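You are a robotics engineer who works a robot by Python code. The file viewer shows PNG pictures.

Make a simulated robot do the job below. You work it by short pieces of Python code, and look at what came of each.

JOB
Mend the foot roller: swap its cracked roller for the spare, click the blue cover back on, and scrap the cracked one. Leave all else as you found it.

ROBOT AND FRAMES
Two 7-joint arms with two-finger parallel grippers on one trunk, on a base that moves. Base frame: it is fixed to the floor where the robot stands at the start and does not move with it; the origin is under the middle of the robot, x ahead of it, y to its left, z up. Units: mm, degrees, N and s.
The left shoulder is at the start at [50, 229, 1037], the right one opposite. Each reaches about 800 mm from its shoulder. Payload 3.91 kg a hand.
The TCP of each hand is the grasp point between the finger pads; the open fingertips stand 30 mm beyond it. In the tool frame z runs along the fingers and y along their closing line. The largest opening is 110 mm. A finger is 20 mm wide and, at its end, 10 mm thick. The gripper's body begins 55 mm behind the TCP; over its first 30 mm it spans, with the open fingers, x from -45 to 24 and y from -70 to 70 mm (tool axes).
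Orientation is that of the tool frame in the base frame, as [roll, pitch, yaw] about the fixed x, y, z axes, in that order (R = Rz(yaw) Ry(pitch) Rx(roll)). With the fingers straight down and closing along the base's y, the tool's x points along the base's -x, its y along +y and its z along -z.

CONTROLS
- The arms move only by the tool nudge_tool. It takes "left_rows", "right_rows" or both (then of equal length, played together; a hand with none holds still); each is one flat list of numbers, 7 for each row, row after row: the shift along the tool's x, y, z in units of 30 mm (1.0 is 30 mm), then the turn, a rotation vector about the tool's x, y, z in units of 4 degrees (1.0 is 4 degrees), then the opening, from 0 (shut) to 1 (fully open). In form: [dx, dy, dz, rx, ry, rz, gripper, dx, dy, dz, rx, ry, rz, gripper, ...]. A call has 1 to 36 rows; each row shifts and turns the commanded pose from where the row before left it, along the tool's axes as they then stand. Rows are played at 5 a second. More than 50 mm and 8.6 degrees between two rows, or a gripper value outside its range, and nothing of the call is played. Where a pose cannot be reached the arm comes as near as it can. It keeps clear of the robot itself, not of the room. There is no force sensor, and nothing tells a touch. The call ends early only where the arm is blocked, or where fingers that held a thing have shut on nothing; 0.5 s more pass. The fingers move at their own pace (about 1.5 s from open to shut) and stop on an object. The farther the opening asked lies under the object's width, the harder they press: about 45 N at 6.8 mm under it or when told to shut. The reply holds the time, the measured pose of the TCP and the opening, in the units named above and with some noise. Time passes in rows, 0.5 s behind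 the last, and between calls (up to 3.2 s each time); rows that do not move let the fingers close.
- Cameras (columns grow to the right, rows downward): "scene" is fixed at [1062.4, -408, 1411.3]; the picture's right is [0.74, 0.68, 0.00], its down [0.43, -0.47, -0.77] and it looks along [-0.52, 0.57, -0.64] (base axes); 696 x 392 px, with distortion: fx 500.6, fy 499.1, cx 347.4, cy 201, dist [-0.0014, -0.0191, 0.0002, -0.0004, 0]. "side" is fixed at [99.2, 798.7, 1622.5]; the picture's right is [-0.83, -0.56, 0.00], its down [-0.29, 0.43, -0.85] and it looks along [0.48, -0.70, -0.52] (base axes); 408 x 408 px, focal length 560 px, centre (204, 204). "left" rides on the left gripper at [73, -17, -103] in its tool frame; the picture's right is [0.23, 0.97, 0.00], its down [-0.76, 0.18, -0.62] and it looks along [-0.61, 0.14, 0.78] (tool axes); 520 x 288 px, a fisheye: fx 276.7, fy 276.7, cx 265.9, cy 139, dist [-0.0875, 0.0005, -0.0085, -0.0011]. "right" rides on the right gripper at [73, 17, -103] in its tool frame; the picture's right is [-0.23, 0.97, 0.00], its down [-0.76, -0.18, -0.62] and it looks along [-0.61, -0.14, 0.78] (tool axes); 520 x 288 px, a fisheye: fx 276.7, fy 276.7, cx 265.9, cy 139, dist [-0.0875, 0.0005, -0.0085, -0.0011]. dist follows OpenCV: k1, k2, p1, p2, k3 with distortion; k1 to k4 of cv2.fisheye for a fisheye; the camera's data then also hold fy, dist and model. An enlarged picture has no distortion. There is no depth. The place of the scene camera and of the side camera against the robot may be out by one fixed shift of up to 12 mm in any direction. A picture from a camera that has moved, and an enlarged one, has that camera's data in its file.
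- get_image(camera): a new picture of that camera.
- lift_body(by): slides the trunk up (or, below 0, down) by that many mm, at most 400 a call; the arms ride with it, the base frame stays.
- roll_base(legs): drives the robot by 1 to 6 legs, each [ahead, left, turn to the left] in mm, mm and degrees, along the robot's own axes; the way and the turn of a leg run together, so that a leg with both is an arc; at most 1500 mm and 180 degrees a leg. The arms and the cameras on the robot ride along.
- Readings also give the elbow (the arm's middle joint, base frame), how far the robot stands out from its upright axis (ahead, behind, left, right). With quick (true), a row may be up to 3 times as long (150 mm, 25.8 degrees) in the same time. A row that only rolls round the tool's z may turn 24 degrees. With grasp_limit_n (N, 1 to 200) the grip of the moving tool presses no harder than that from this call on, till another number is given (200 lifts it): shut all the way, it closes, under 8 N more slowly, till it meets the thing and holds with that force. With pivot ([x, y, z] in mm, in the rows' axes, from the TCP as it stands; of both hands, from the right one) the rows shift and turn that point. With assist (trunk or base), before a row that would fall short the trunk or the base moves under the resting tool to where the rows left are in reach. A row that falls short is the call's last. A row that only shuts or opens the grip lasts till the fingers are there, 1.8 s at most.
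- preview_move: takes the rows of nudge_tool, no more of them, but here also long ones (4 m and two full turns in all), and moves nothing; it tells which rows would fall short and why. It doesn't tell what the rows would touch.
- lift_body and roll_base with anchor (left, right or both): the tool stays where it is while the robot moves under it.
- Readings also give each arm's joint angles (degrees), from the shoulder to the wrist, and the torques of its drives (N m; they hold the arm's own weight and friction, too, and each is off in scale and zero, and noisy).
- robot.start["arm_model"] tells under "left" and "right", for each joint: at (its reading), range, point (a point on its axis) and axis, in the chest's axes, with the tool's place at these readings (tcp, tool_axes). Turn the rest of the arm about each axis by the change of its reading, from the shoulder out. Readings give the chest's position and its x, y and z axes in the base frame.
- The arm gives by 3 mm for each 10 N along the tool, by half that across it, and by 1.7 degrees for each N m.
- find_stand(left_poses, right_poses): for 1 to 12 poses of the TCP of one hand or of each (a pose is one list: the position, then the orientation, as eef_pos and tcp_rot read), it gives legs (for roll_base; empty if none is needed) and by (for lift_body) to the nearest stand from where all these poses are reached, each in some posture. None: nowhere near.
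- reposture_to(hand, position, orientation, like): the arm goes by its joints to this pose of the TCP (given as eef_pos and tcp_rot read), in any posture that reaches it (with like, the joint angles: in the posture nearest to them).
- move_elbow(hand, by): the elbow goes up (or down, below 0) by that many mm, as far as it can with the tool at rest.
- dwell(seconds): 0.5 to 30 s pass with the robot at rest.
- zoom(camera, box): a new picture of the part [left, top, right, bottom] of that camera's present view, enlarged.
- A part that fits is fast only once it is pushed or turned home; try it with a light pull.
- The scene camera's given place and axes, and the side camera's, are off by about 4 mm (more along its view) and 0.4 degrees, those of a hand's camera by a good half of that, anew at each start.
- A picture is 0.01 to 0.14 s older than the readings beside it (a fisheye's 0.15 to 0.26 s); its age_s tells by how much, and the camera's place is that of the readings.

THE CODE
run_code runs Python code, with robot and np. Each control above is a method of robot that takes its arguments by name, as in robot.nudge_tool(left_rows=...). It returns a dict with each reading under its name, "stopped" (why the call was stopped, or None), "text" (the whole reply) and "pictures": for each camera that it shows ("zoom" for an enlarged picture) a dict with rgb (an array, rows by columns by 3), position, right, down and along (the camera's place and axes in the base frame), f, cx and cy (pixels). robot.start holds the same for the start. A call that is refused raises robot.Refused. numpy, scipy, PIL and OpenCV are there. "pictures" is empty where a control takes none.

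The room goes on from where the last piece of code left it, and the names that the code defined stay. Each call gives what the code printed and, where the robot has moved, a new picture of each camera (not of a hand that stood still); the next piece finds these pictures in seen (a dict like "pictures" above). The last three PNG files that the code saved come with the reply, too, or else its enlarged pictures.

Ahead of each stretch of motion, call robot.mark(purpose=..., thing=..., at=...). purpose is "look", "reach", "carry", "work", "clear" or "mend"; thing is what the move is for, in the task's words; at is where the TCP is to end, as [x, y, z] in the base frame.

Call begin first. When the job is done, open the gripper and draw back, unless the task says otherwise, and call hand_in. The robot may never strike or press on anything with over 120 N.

Request:
begin()

```text
The code runs in /workdir/runs/start0.
t: 0.0
left_eef_pos: [392.5, 220.0, 1040.2]
left_tcp_rot: [179.9, 0.1, -179.8]
left_finger_gap: 110.0
left_joint angles: [104.4, 49.5, -70.9, 107.4, -70.5, 115.2, -116.1]
left_joint torques: [9.51, -2.34, 6.91, -0.67, 0.0, 0.02, -0.14]
left_elbow: [256.3, 454.0, 1093.0]
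right_eef_pos: [396.8, -127.7, 1004.5]
right_tcp_rot: [180.0, 0.1, 179.9]
right_finger_gap: 110.2
right_joint angles: [94.2, 33.8, -64.9, 107.2, -77.6, 114.9, -103.1]
right_joint torques: [11.63, 1.36, 5.94, -1.28, 0.07, 0.14, 0.0]
right_elbow: [315.7, -386.2, 1067.5]
trunk travel left (down, up): [-257.0, 246.0]
robot x, y, heading: [2.6, 0.4, -0.2]
stands out: [441.0, 295.0, 521.0, 454.0]
chest position: [0.0, 0.6, 1036.8]
chest axes: [[1.0, 0.0, 0.0], [0.0, 1.0, 0.0], [0.0, 0.0, 1.0]]
at 0 s; pictures: scene, right, left, side
```

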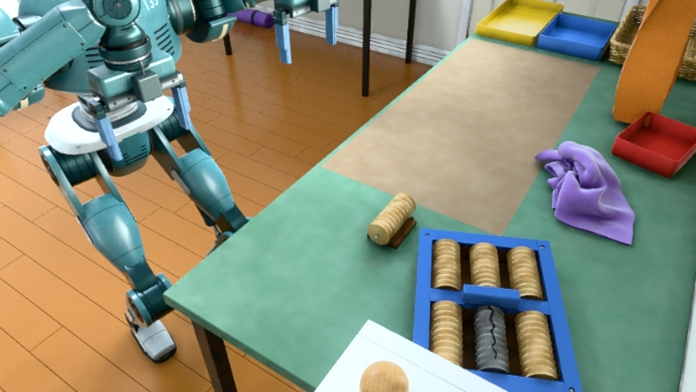

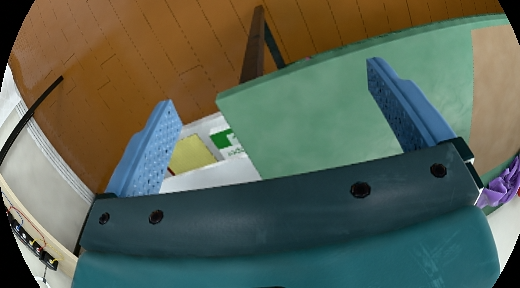

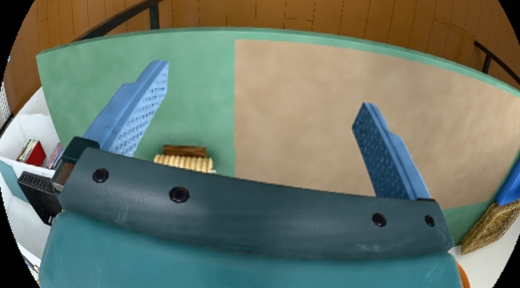

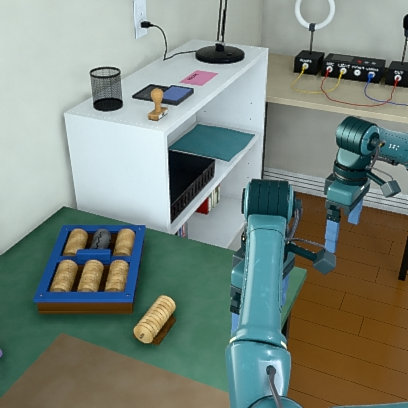

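```python
print(robot.start.keys())
print(robot.start['text'])
print(robot.start['arm_model'])
r=robot.zoom(camera='scene',box=[400,215,600,392])
r=robot.zoom(camera='side',box=[20,210,190,360])
r=robot.zoom(camera='scene',box=[350,180,440,260])
```

```text
dict_keys(['stopped', 'text', 't', 'left_eef_pos', 'left_tcp_rot', 'left_finger_gap', 'left_joint angles', 'left_joint torques', 'left_elbow', 'right_eef_pos', 'right_tcp_rot', 'right_finger_gap', 'right_joint angles', 'right_joint torques', 'right_elbow', 'trunk travel left (down, up)', 'robot x, y, heading', 'stands out', 'chest position', 'chest axes', 'pictures', 'arm_model'])
t: 0.0
left_eef_pos: [392.5, 220.0, 1040.2]
left_tcp_rot: [179.9, 0.1, -179.8]
left_finger_gap: 110.0
left_joint angles: [104.4, 49.5, -70.9, 107.4, -70.5, 115.2, -116.1]
left_joint torques: [9.51, -2.34, 6.91, -0.67, 0.0, 0.02, -0.14]
left_elbow: [256.3, 454.0, 1093.0]
right_eef_pos: [396.8, -127.7, 1004.5]
right_tcp_rot: [180.0, 0.1, 179.9]
right_finger_gap: 110.2
right_joint angles: [94.2, 33.8, -64.9, 107.2, -77.6, 114.9, -103.1]
right_joint torques: [11.63, 1.36, 5.94, -1.28, 0.07, 0.14, 0.0]
right_elbow: [315.7, -386.2, 1067.5]
trunk travel left (down, up): [-257.0, 246.0]
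robot x, y, heading: [2.6, 0.4, -0.2]
stands out: [441.0, 295.0, 521.0, 454.0]
chest position: [0.0, 0.6, 1036.8]
chest axes: [[1.0, 0.0, 0.0], [0.0, 1.0, 0.0], [0.0, 0.0, 1.0]]
{'left': {'at': [104.41, 49.54, -70.89, 107.38, -70.51, 115.16, -116.09], 'range': [[-66.0, 170.0], [-23.0, 147.0], [-147.0, 147.0], [2.0, 144.0], [-164.0, 164.0], [-115.0, 115.0], [-172.0, 172.0]], 'point': [[50.0, 164.6, 0.0], [50.0, 229.0, 0.0], [108.4, 299.8, 15.0], [257.1, 452.6, 60.0], [311.1, 385.5, 106.8], [392.5, 219.7, 193.5], [392.5, 219.8, 138.5]], 'axis': [[0.0, -1.0, 0.0], [-0.2489, 0.0, 0.9685], [-0.6285, -0.7609, -0.1615], [0.4764, -0.2124, -0.8532], [-0.399, 0.8125, -0.4251], [0.8975, 0.441, 0.0002], [-0.0002, -0.0002, 1.0]], 'slides': [False, False, False, False, False, False, False], 'tcp': [392.5, 219.8, 3.5], 'tool_axes': [[-1.0, -0.0013, -0.0002], [-0.0013, 1.0, 0.0002], [0.0002, 0.0002, -1.0]]}, 'right': {'at': [94.21, 33.83, -64.91, 107.22, -77.63, 114.92, -103.08], 'range': [[-66.0, 170.0], [-23.0, 147.0], [-147.0, 147.0], [2.0, 144.0], [-164.0, 164.0], [-115.0, 115.0], [-172.0, 172.0]], 'point': [[50.0, -164.6, 0.0], [50.0, -229.0, 0.0], [127.0, -280.8, 5.7], [316.2, -386.6, 28.1], [354.6, -307.9, 72.5], [396.5, -127.7, 158.4], [396.5, -127.7, 103.4]], 'axis': [[0.0, -1.0, 0.0], [0.0735, 0.0, -0.9973], [0.8284, -0.5568, 0.061], [-0.302, -0.3523, 0.8858], [0.2054, 0.8834, 0.4213], [-0.974, 0.2265, -0.0001], [0.0001, 0.0, -1.0]], 'slides': [False, False, False, False, False, False, False], 'tcp': [396.5, -127.7, -31.6], 'tool_axes': [[-1.0, 0.0001, -0.0001], [0.0001, 1.0, 0.0], [0.0001, 0.0, -1.0]]}}
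at 0 s; pictures: 002_zoom.png, 003_zoom.png, 004_zoom.png
```

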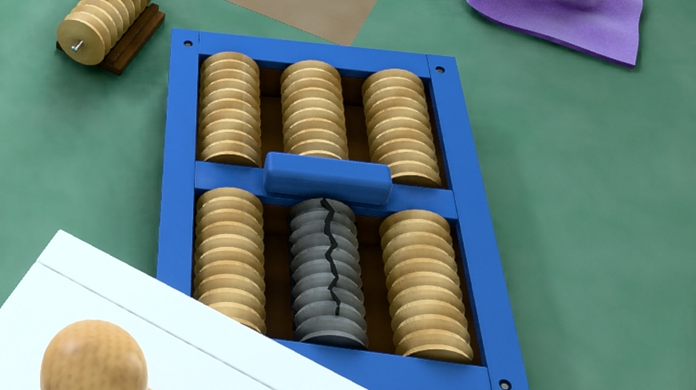

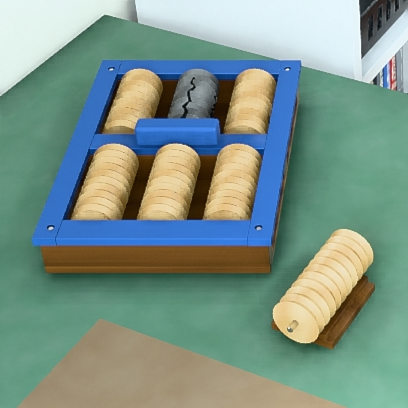

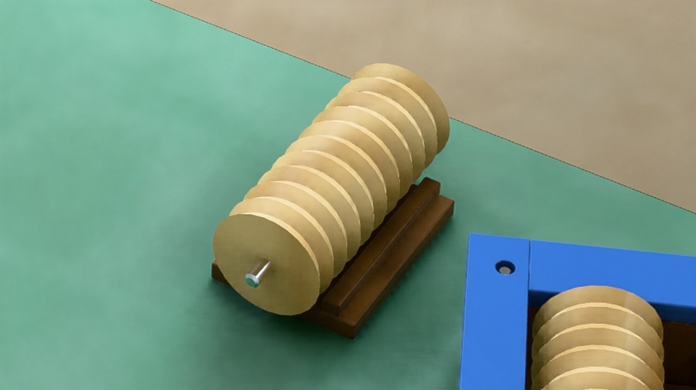

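```python
r=robot.zoom(camera='scene',box=[460,0,696,133])
r=robot.zoom(camera='scene',box=[520,90,696,250])
r=robot.zoom(camera='side',box=[60,20,280,240])
```

```text
at 0 s; pictures: 005_zoom.png, 006_zoom.png, 007_zoom.png
```

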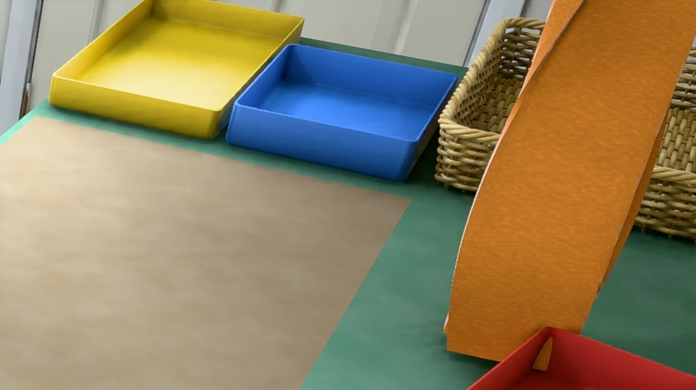

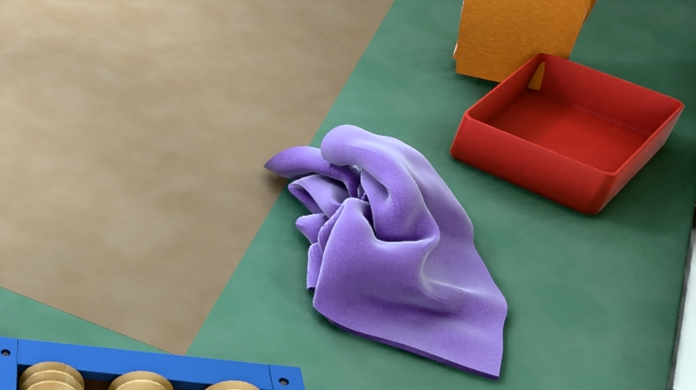

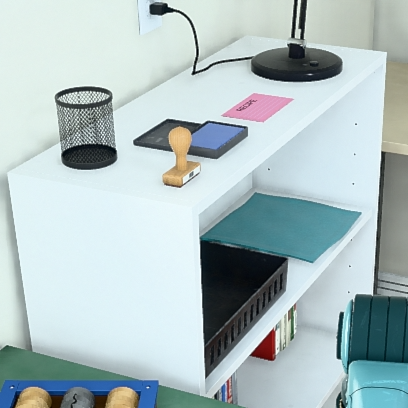

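```python
r=robot.zoom(camera='scene',box=[596,100,696,190])
from PIL import Image
for c in ['left','right']:
    im=robot.start['pictures'][c]['rgb']
    Image.fromarray(im).resize((1300,720),Image.LANCZOS).save(c+'_big.png')
Image.fromarray(r['pictures']['zoom']['rgb']).save('z.png')
for c,p in robot.start['pictures'].items():
    print(c,{k:v for k,v in p.items() if k!='rgb'})
print({k:v for k,v in r['pictures']['zoom'].items() if k!='rgb'})
```

```text
scene {'position': array([1062.4, -408. , 1411.3]), 'right': array([0.736 , 0.6769, 0.    ]), 'down': array([ 0.4332, -0.471 , -0.7685]), 'along': array([-0.5202,  0.5656, -0.6399]), 'f': 500.6, 'cx': 347.4, 'cy': 201.0, 'fy': 499.1, 'dist': array([-0.0014, -0.0191,  0.0002, -0.0004,  0.    ]), 'model': 'radial', 'age_s': 0.078}
right {'position': array([ 322.8, -110.3, 1107.9]), 'right': array([ 2.259e-01,  9.741e-01, -4.000e-04]), 'down': array([ 0.7608, -0.1762,  0.6246]), 'along': array([ 0.6084, -0.1415, -0.781 ]), 'f': 276.7, 'cx': 265.9, 'cy': 139.0, 'fy': 276.7, 'dist': array([-0.0875,  0.0005, -0.0085, -0.0011]), 'model': 'fisheye', 'age_s': 0.247}
left {'position': array([ 320.2,  203.4, 1142.7]), 'right': array([-0.2286,  0.9736,  0.0014]), 'down': array([0.7612, 0.1778, 0.6237]), 'along': array([ 0.6069,  0.1436, -0.7817]), 'f': 276.7, 'cx': 265.9, 'cy': 139.0, 'fy': 276.7, 'dist': array([-0.0875,  0.0005, -0.0085, -0.0011]), 'model': 'fisheye', 'age_s': 0.179}
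side {'position': array([  99.2,  798.7, 1622.5]), 'right': array([-0.8271, -0.562 ,  0.    ]), 'down': array([-0.2943,  0.433 , -0.852 ]), 'along': array([ 0.4788, -0.7047, -0.5236]), 'f': 560.5, 'cx': 204.0, 'cy': 204.0, 'age_s': 0.083}
{'position': array([1062.4, -408. , 1411.3]), 'right': array([0.736 , 0.6769, 0.    ]), 'down': array([ 0.4332, -0.471 , -0.7685]), 'along': array([-0.5202,  0.5656, -0.6399]), 'f': 2142.9, 'cx': -872.2, 'cy': 436.9, 'age_s': 0.078}
at 0 s; pictures: left_big.png, right_big.png, z.png
```

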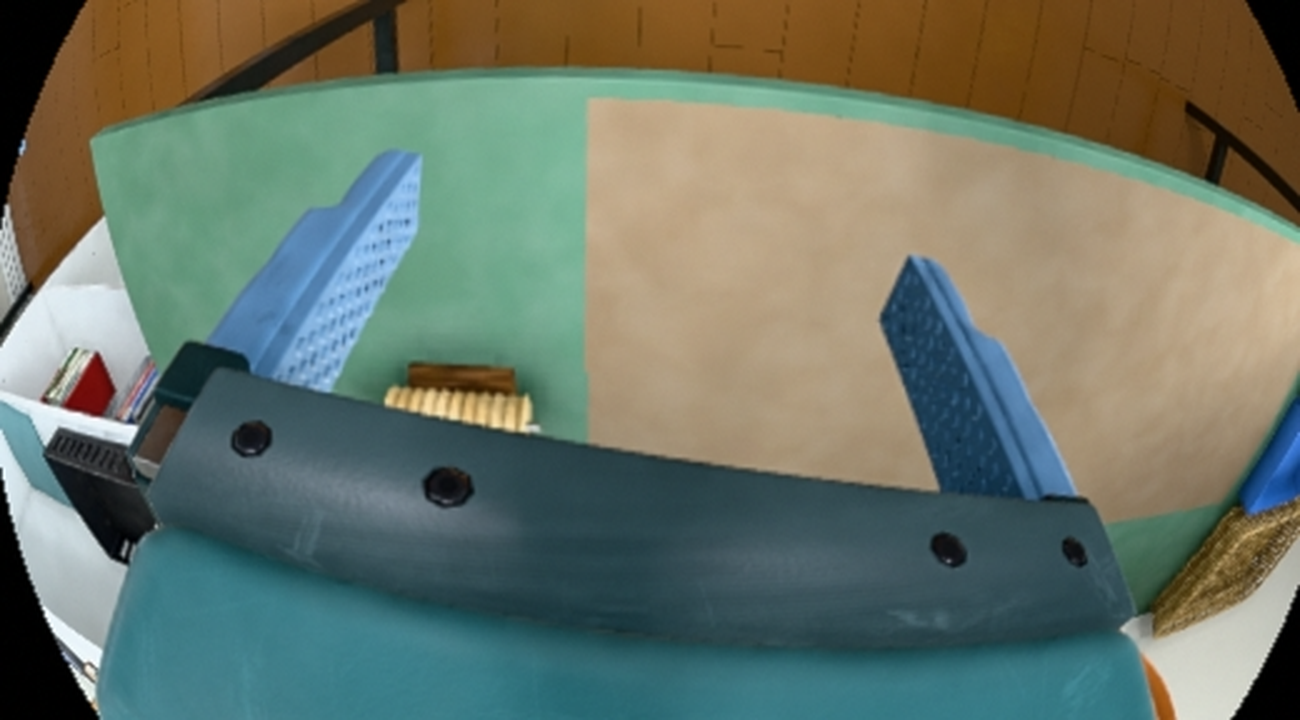

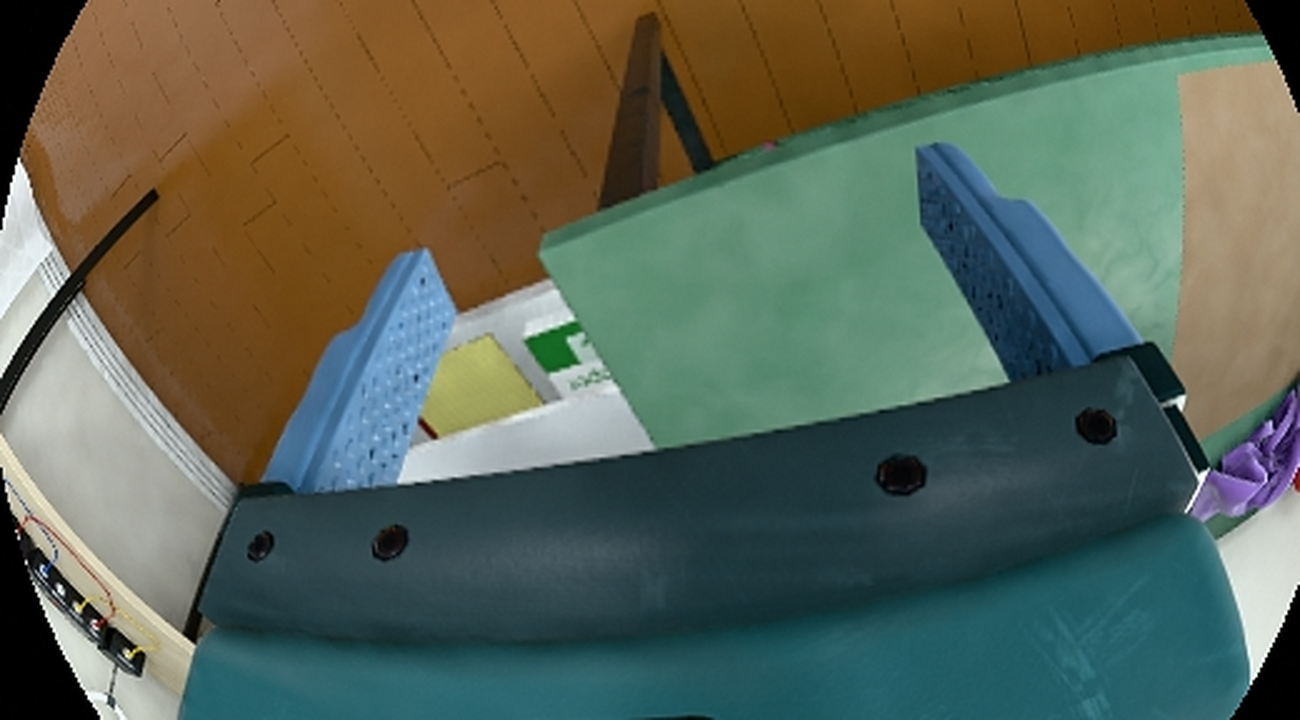

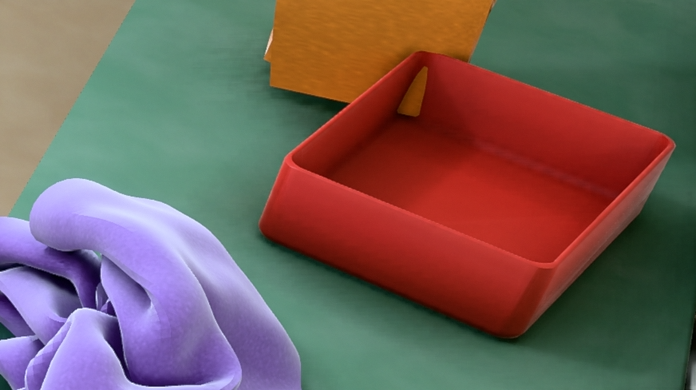

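```python
import cv2
from scipy.spatial.transform import Rotation as Rot
from PIL import Image, ImageDraw
def ray(p,u,v):
    f=p['f']; fy=p.get('fy',f)
    K=np.array([[f,0,p['cx']],[0,fy,p['cy']],[0,0,1.]])
    pt=np.array([[[u,v]]],float)
    if p.get('model')=='fisheye':
        x,y=cv2.fisheye.undistortPoints(pt,K,np.array(p['dist'],float))[0,0]
    elif p.get('dist') is not None:
        x,y=cv2.undistortPoints(pt,K,np.array(p['dist'],float))[0,0]
    else:
        x,y=(u-p['cx'])/f,(v-p['cy'])/fy
    d=x*p['right']+y*p['down']+p['along']
    return np.array(p['position'],float),d/np.linalg.norm(d)
def proj(p,X):
    X=np.atleast_2d(np.array(X,float))-p['position']
    c=np.stack([X@p['right'],X@p['down'],X@p['along']],1)
    f=p['f']; fy=p.get('fy',f)
    K=np.array([[f,0,p['cx']],[0,fy,p['cy']],[0,0,1.]])
    if p.get('model')=='fisheye':
        return cv2.fisheye.projectPoints(c[None],np.zeros(3),np.zeros(3),K,np.array(p['dist'],float))[0][0]
    d=p.get('dist'); 
    return cv2.projectPoints(c,np.zeros(3),np.zeros(3),K,np.zeros(5) if d is None else np.array(d,float))[0][:,0]
def onz(p,u,v,z):
    o,d=ray(p,u,v); return o+d*(z-o[2])/d[2]
def tri(*obs):
    A=np.zeros((3,3));b=np.zeros(3);R=[]
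    for p,u,v in obs:
        o,d=ray(p,u,v);M=np.eye(3)-np.outer(d,d);A+=M;b+=M@o;R.append((o,M))
    X=np.linalg.solve(A,b)
    return X,[round(float(np.linalg.norm(M@(X-o))),1) for o,M in R]
def zoom(c,box,name=None,scale=1):
    p=robot.zoom(camera=c,box=box)['pictures']['zoom']
    if name:
        im=Image.fromarray(p['rgb'])
        if scale!=1: im=im.resize((int(im.width*scale),int(im.height*scale)),Image.BICUBIC)
        im.save(name)
    return p
np.set_printoptions(precision=1,suppress=True)
A1=zoom('scene',[408,220,568,310],'a1.png',2)
A2=zoom('scene',[440,302,600,392],'a2.png',2)
B1=zoom('side',[28,210,158,340],'b1.png',3)
```

```text
at 0 s; pictures: a1.png, a2.png, b1.png
```

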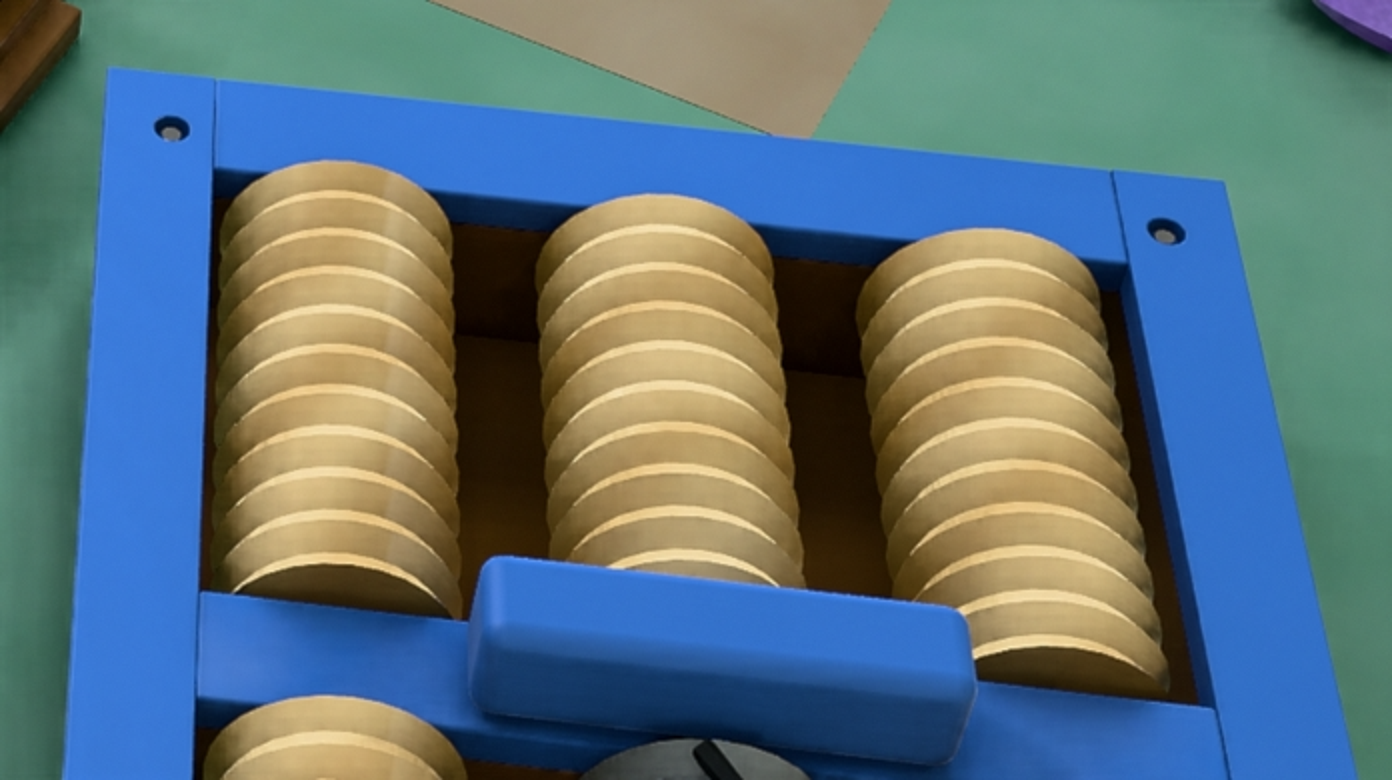

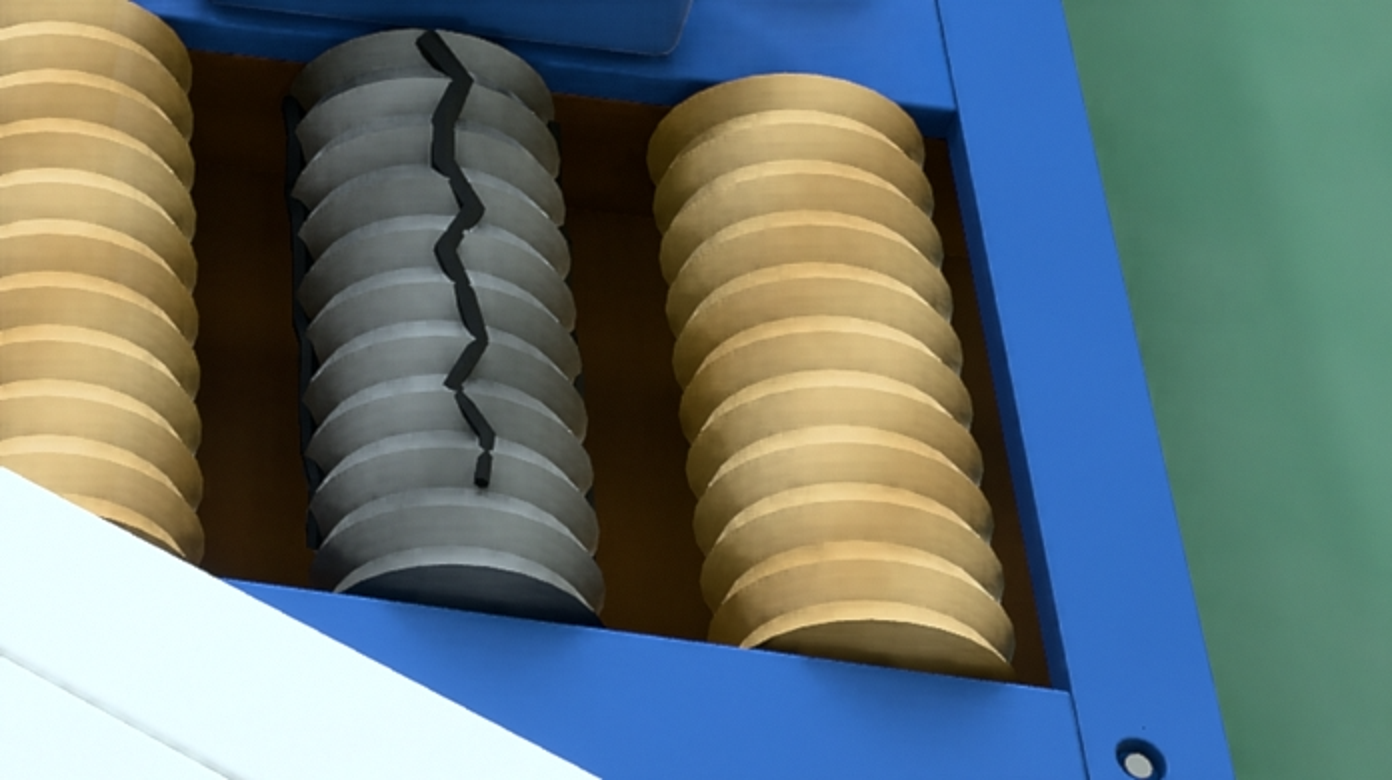

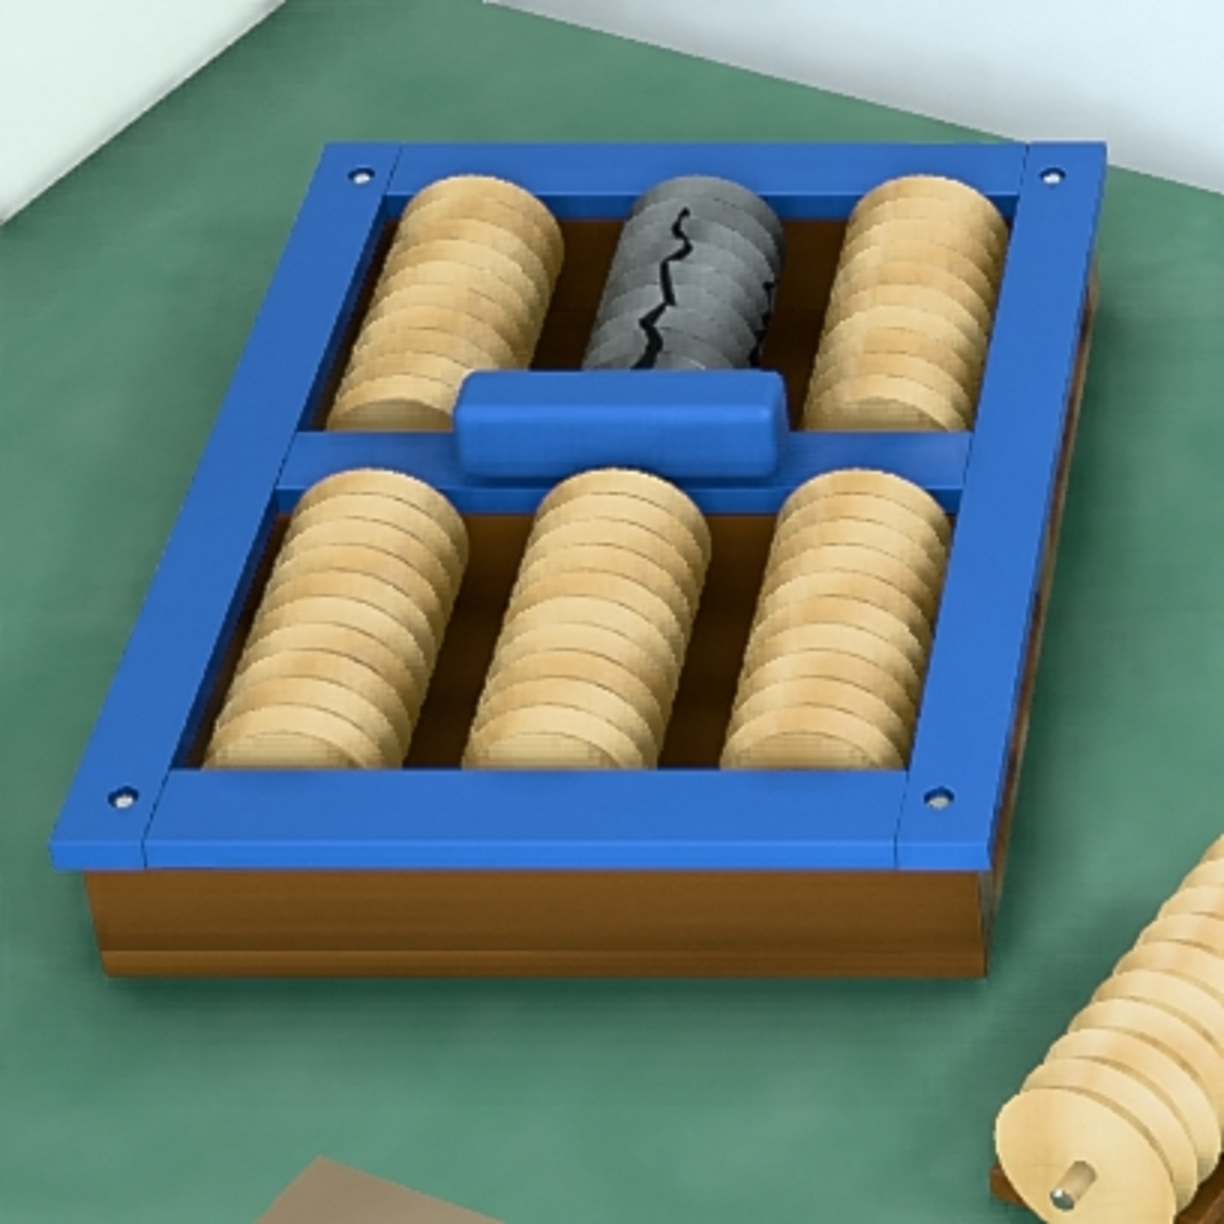

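```python
def S(p,s): return lambda u,v:(p,(u+.5)/s-.5,(v+.5)/s-.5)
a1,a2,b1=S(A1,2),S(A2,2),S(B1,3)
pts={'h1':(a1(172,128),b1(938,798)),'h2':(a1(1166,231),b1(123,798)),'h3':(a2(1141,760),b1(361,176)),
'c1':(a1(108,67),b1(991,842)),'c2':(a1(1225,181),b1(50,842)),
'i1':(a1(213,168),b1(907,770)),'i2':(a1(1126,263),b1(171,770)),
'm1':(a1(200,591),b1(963,489)),'m2':(a1(1216,708),b1(276,489)),
'i3':(a2(1069,690),b1(385,196)),'m3':(a2(956,109),b1(297,432)),
'mat':(a1(808,147),b1(321,1157)),
'crack':(a2(482,485),b1(685,210))}
P={}
for k,v in pts.items():
    P[k],e=tri(*v);print(k,P[k],e)
for a,b in [('h1','h2'),('h2','h3'),('c1','c2'),('i1','i2'),('i2','m2'),('m2','m3'),('m3','i3')]:
    d=P[b]-P[a];print(a,b,np.linalg.norm(d).round(1),np.degrees(np.arctan2(d[1],d[0])).round(1))
```

```text
h1 [749.8 130.7 831. ] [0.6, 0.6]
h2 [904.1 234.6 830.6] [0.4, 0.4]
h3 [1046.6   23.9  828.7] [0.4, 0.4]
c1 [730.2 135.8 831.4] [0.2, 0.2]
c2 [906.1 254.4 830.9] [0.7, 0.7]
i1 [762.1 127.1 830.9] [0.7, 0.7]
i2 [902.4 221.8 830.5] [0.3, 0.3]
m1 [821.1  39.3 830.2] [0.4, 0.4]
m2 [961.9 134.1 829.9] [0.6, 0.6]
i3 [1034.1   27.3  828.9] [0.4, 0.4]
m3 [974.8 114.9 829.9] [0.5, 0.5]
mat [824.4 259.1 783.3] [0.9, 0.9]
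crack [954.6  -5.5 836.3] [0.3, 0.3]
h1 h2 186.0 34.0
h2 h3 254.4 -55.9
c1 c2 212.2 34.0
i1 i2 169.3 34.0
i2 m2 105.9 -55.8
m2 m3 23.2 -56.2
m3 i3 105.8 -55.9
at 0 s; pictures: none, as the robot has not moved
```

```python
sc=robot.start['pictures']['scene']; sd=robot.start['pictures']['side']
zt=782.5
for n,(u,v) in {'tab corner':(164,294),'tab far':(470,37),'mat1':(322,166),'mat2':(472,38),'mat3':(600,67),'mat4':(501,236),'red b1':(612,153),'red b2':(670,178),'cloth1':(535,158),'cloth2':(632,245),'cloth3':(556,218),'cloth4':(600,150),'bag':(613,120),'back edge':(684,355),'back edge2':(694,285),'blue':(538,48),'blue2':(598,61),'yel':(476,35)}.items(): print(n,onz(sc,u,v,zt))
for n,(u,v) in {'back corner':(64,207),'front corner':(307,269)}.items(): print(n,onz(sd,u,v,zt))
print('shelf corner',tri((sc,368,320),(sd,166,131)))
print('stamp',tri((sc,384,380),(sd,157,94)))
H1=zoom('scene',[450,270,535,318],'h1.png',2)
H2=zoom('side',[65,228,125,288],'h2.png',3)
```

```text
tab corner [ 493.  -223.5  782.5]
tab far [ 279.  1032.2  782.5]
mat1 [431.5 197.5 782.5]
mat2 [ 288.3 1029.4  782.5]
mat3 [ 678.5 1095.6  782.5]
mat4 [823.3 263.  782.5]
red b1 [871.3 669.8 782.5]
red b2 [996.1 659.4 782.5]
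cloth1 [753.9 535.  782.5]
cloth2 [1007.2  400.5  782.5]
cloth3 [875.2 377.4 782.5]
cloth4 [846.9 663.5 782.5]
bag [819.3 816.5 782.5]
back edge [1143.2  220.2  782.5]
back edge2 [1116.4  374.1  782.5]
blue [ 482.5 1100.1  782.5]
blue2 [ 658.  1133.   782.5]
yel [ 284.3 1060.3  782.5]
back corner [1186.8  -95.1  782.5]
front corner [ 494.2 -224.   782.5]
shelf corner (array([ 892.5, -199.2, 1052.4]), [1.7, 1.7])
stamp (array([ 962.6, -262. , 1113.8]), [1.6, 1.6])
at 0 s; pictures: h1.png, h2.png
```

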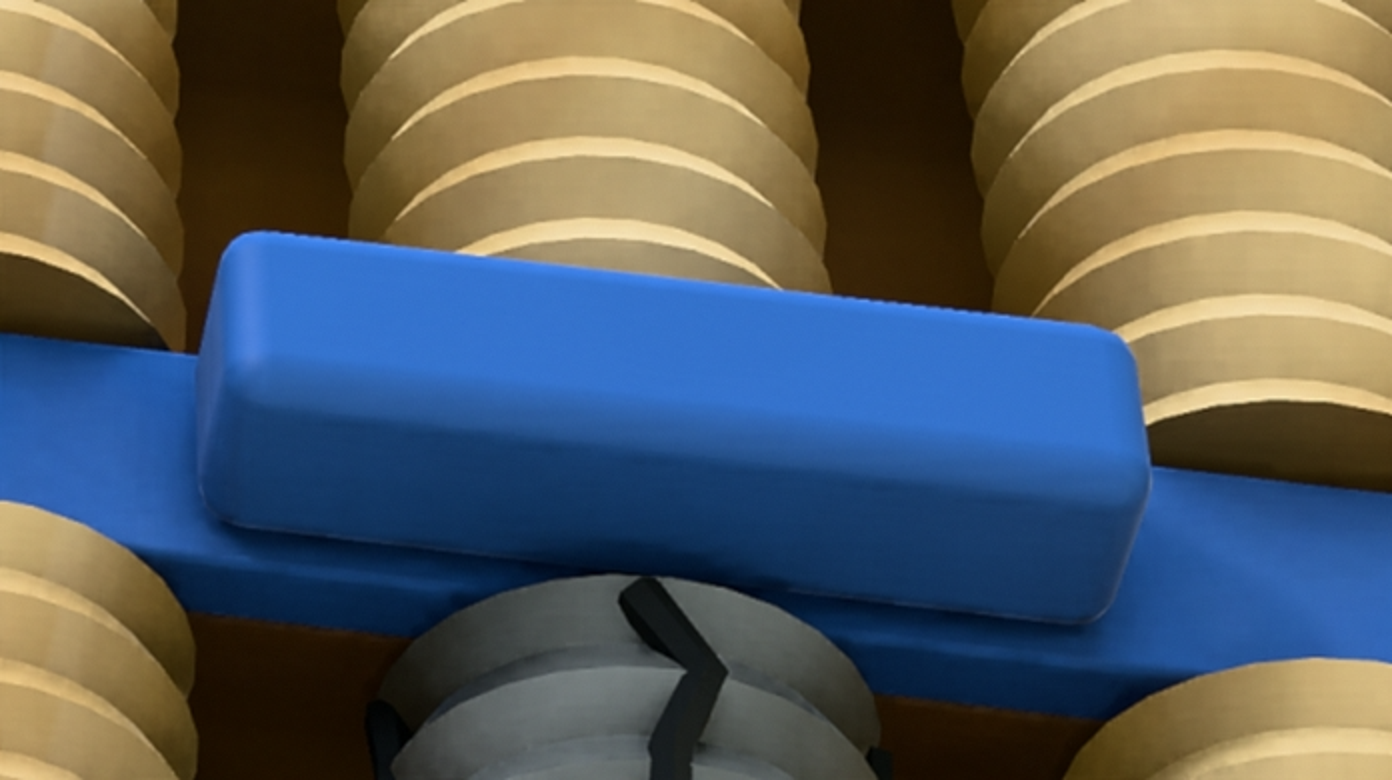

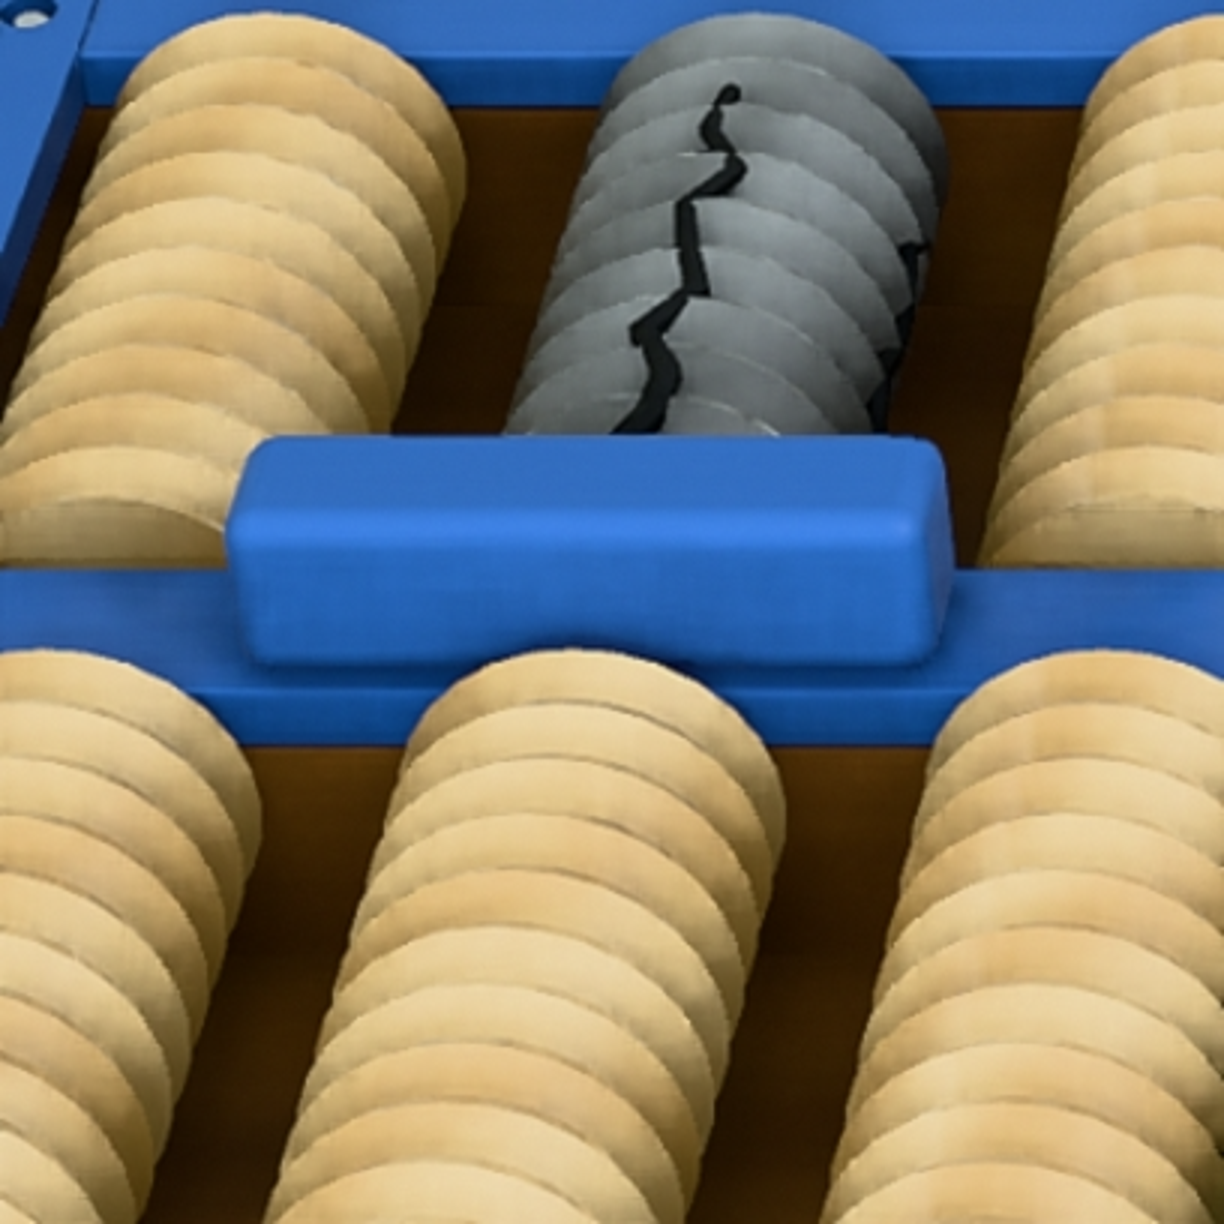

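```python
R1=zoom('scene',[335,185,450,255],'r1.png',2)
R2=zoom('side',[122,286,190,354],'r2.png',3)
```

```text
at 0 s; pictures: r1.png, r2.png
```

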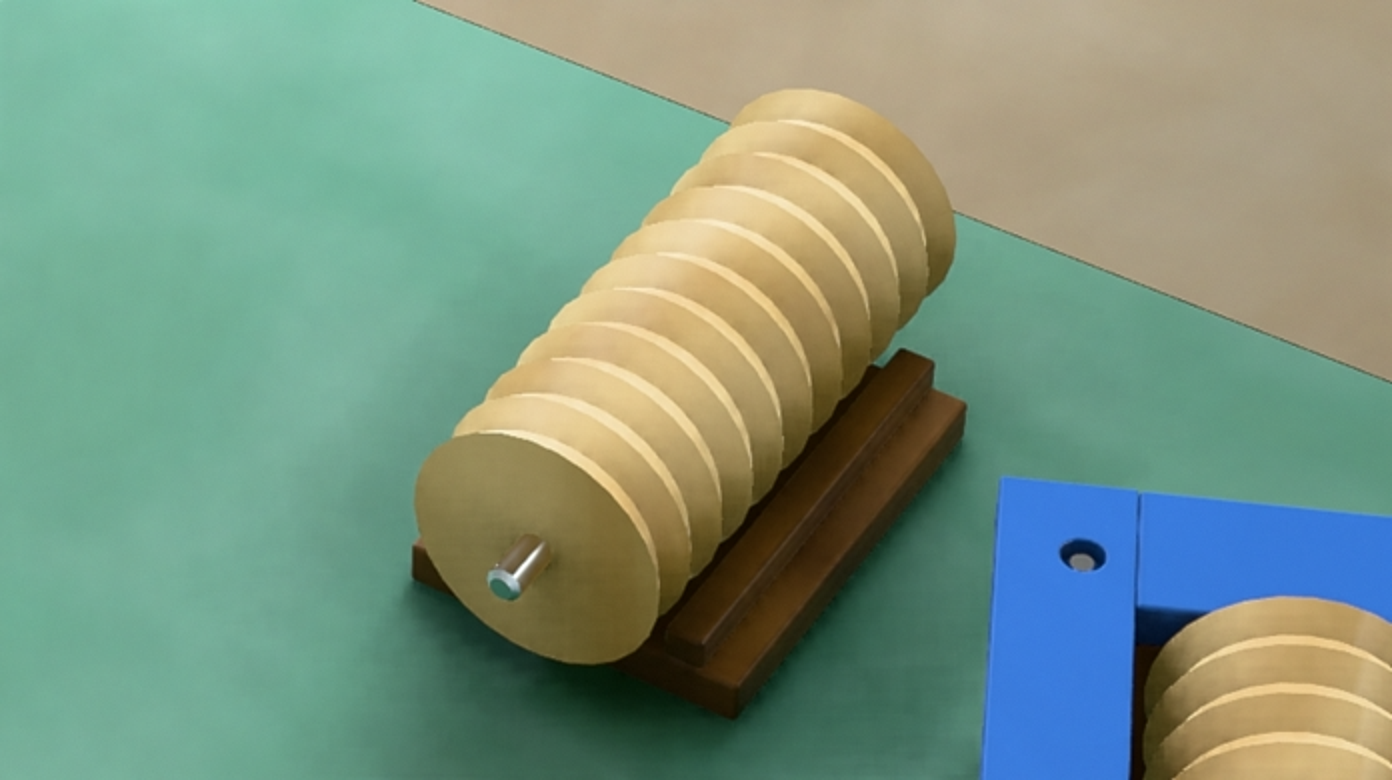

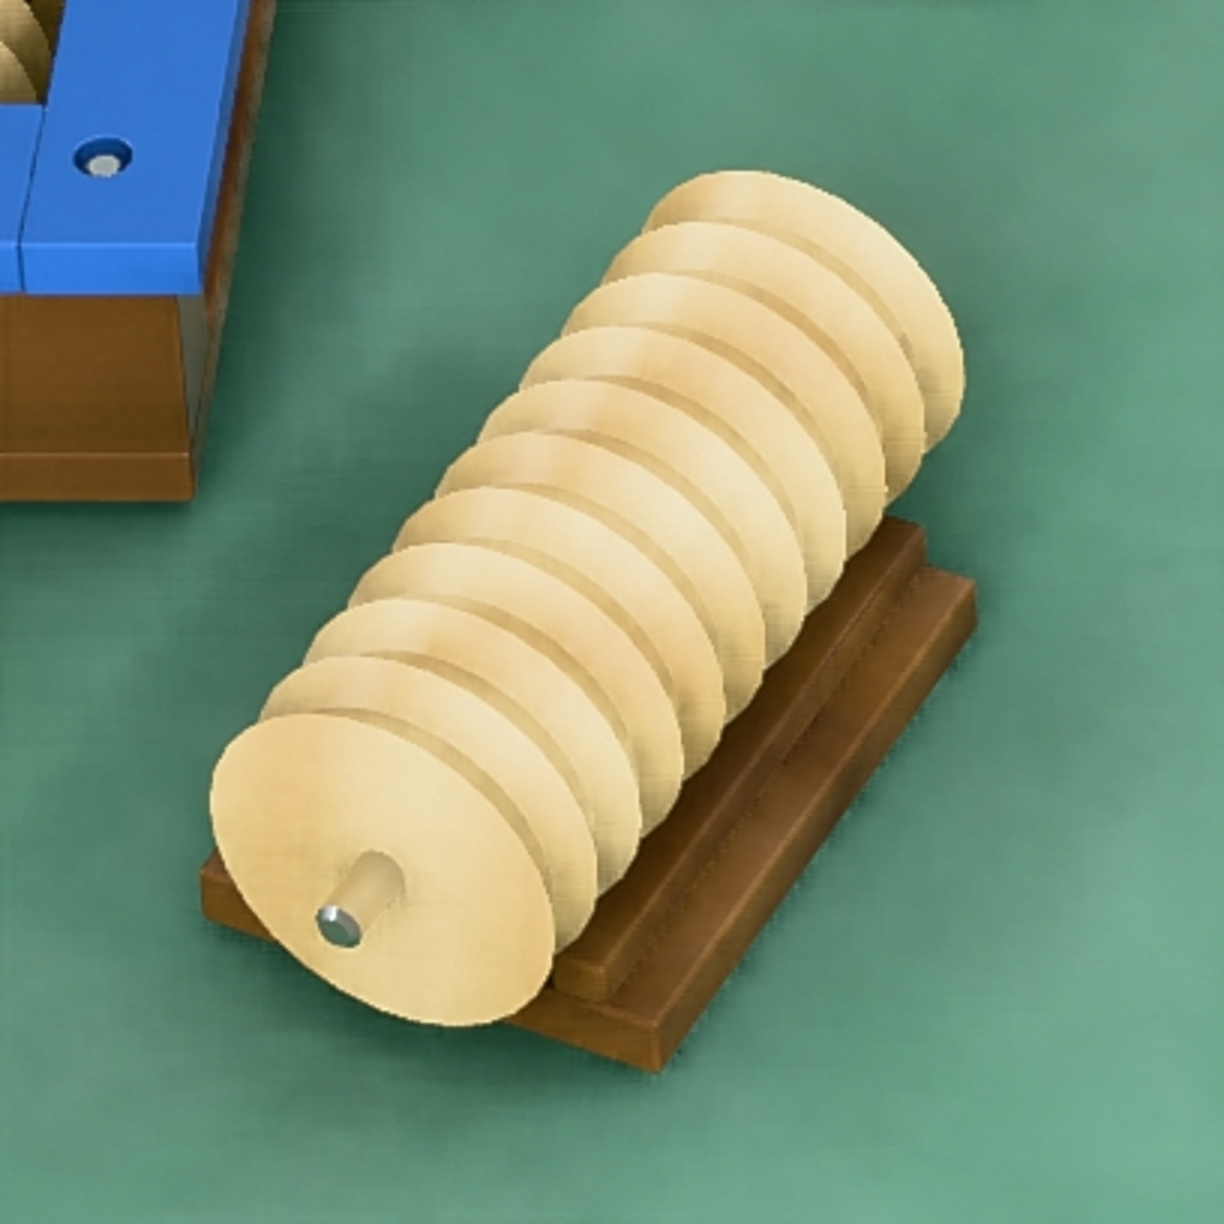

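```python
z1=zoom('right',[250,20,370,90],'z1.png',2)
z2=zoom('right',[150,90,280,190],'z2.png',2)
z3=zoom('scene',[190,0,480,130],'z3.png',2)
```

```text
at 0 s; pictures: z1.png, z2.png, z3.png
```

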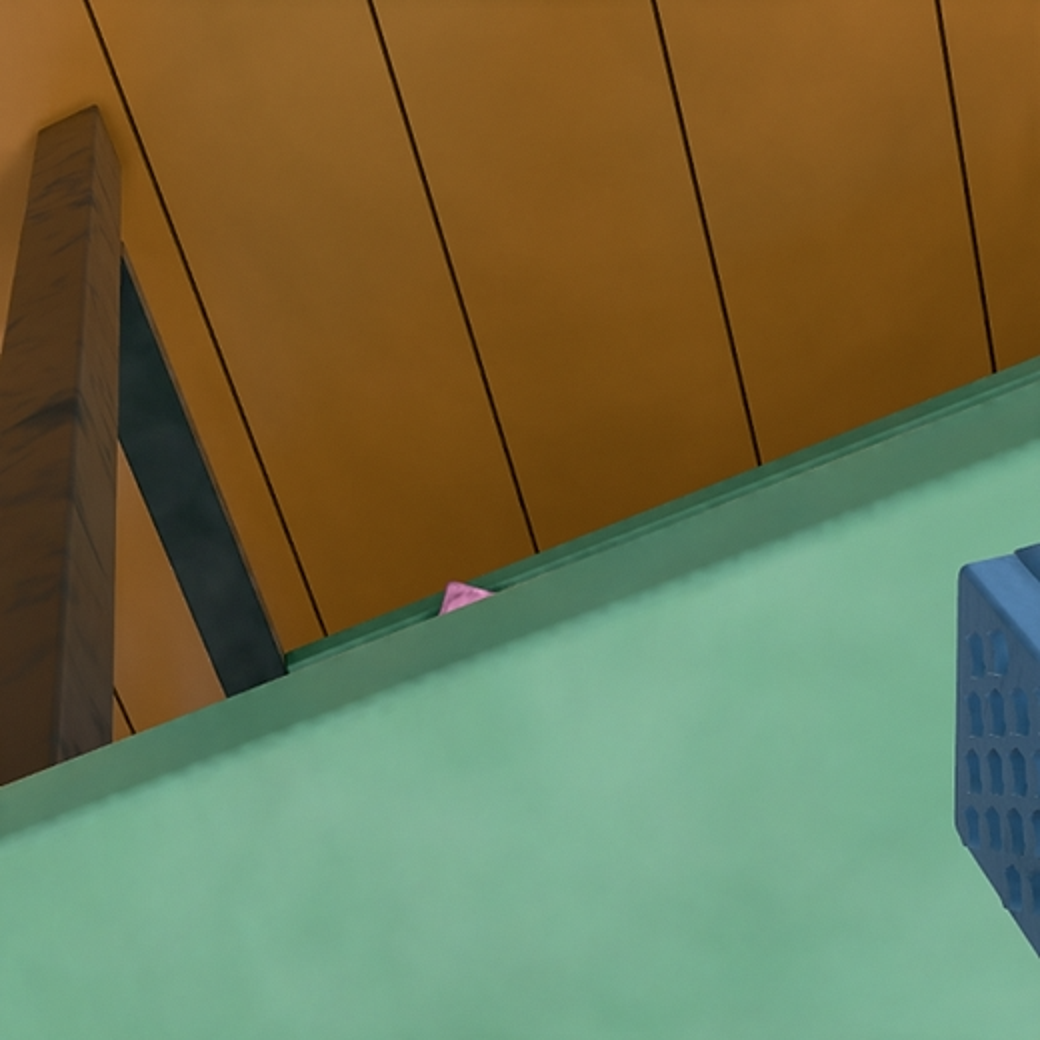

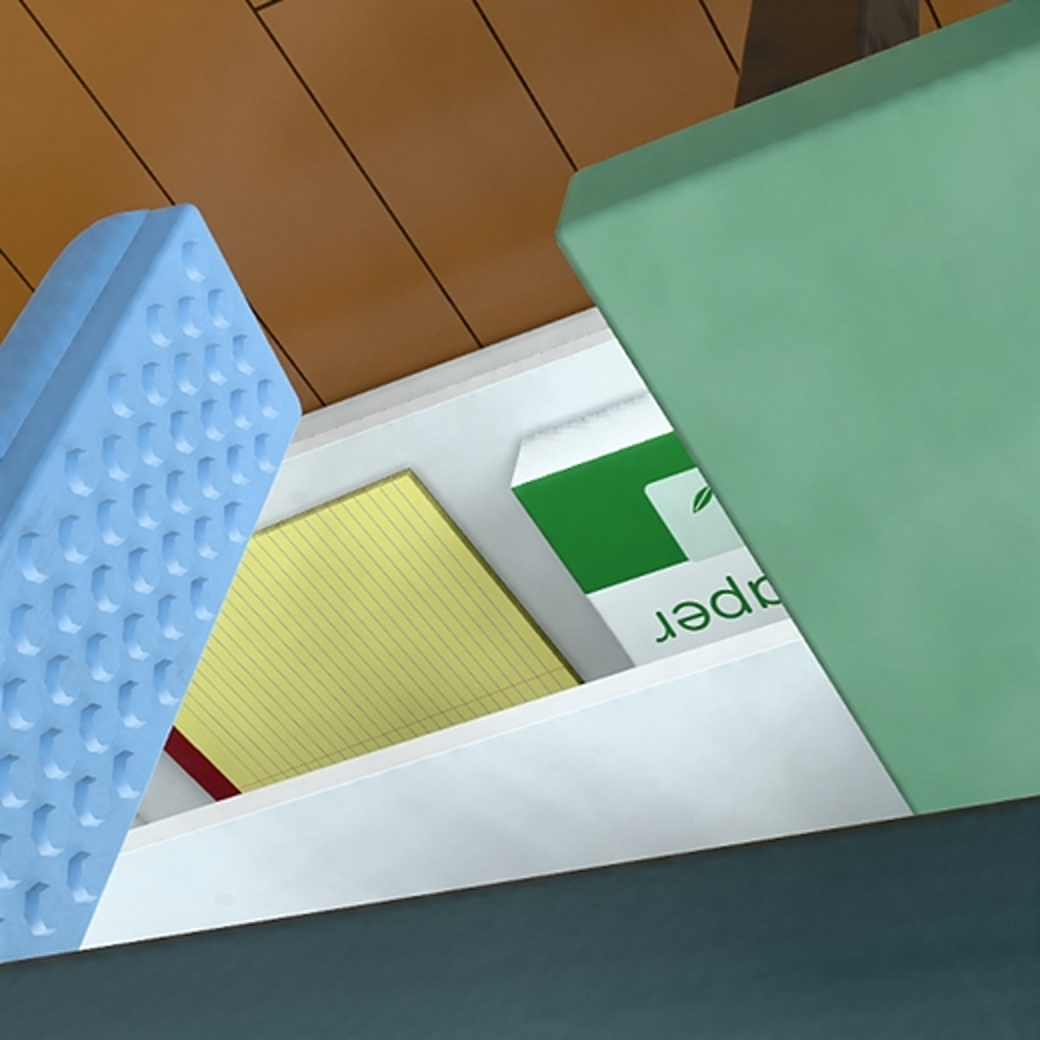

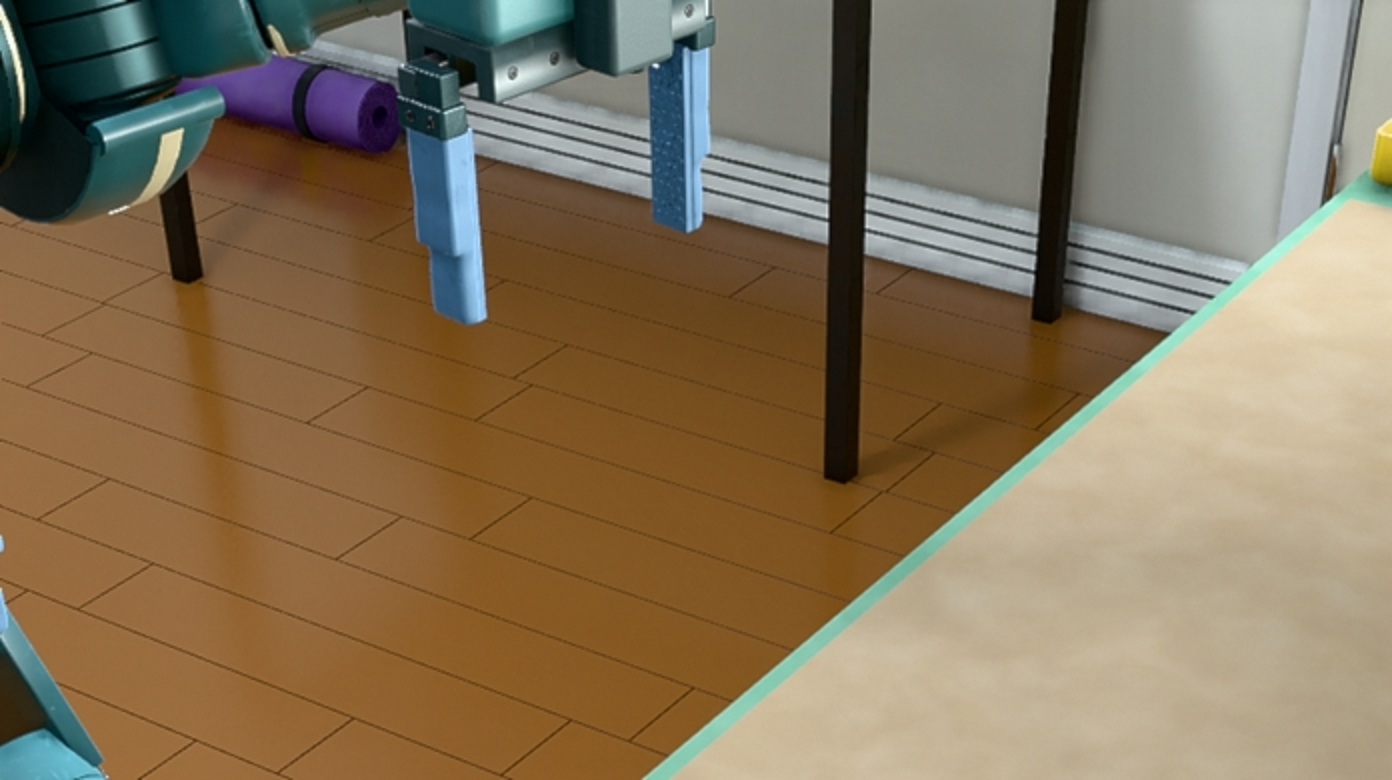

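```python
z1=zoom('side',[200,150,408,408],'z1.png',2.5)
z2=zoom('scene',[0,0,400,392],'z2.png',2)
z3=zoom('side',[140,110,290,260],'z3.png',2.5)
```

```text
at 0 s; pictures: z1.png, z2.png, z3.png
```

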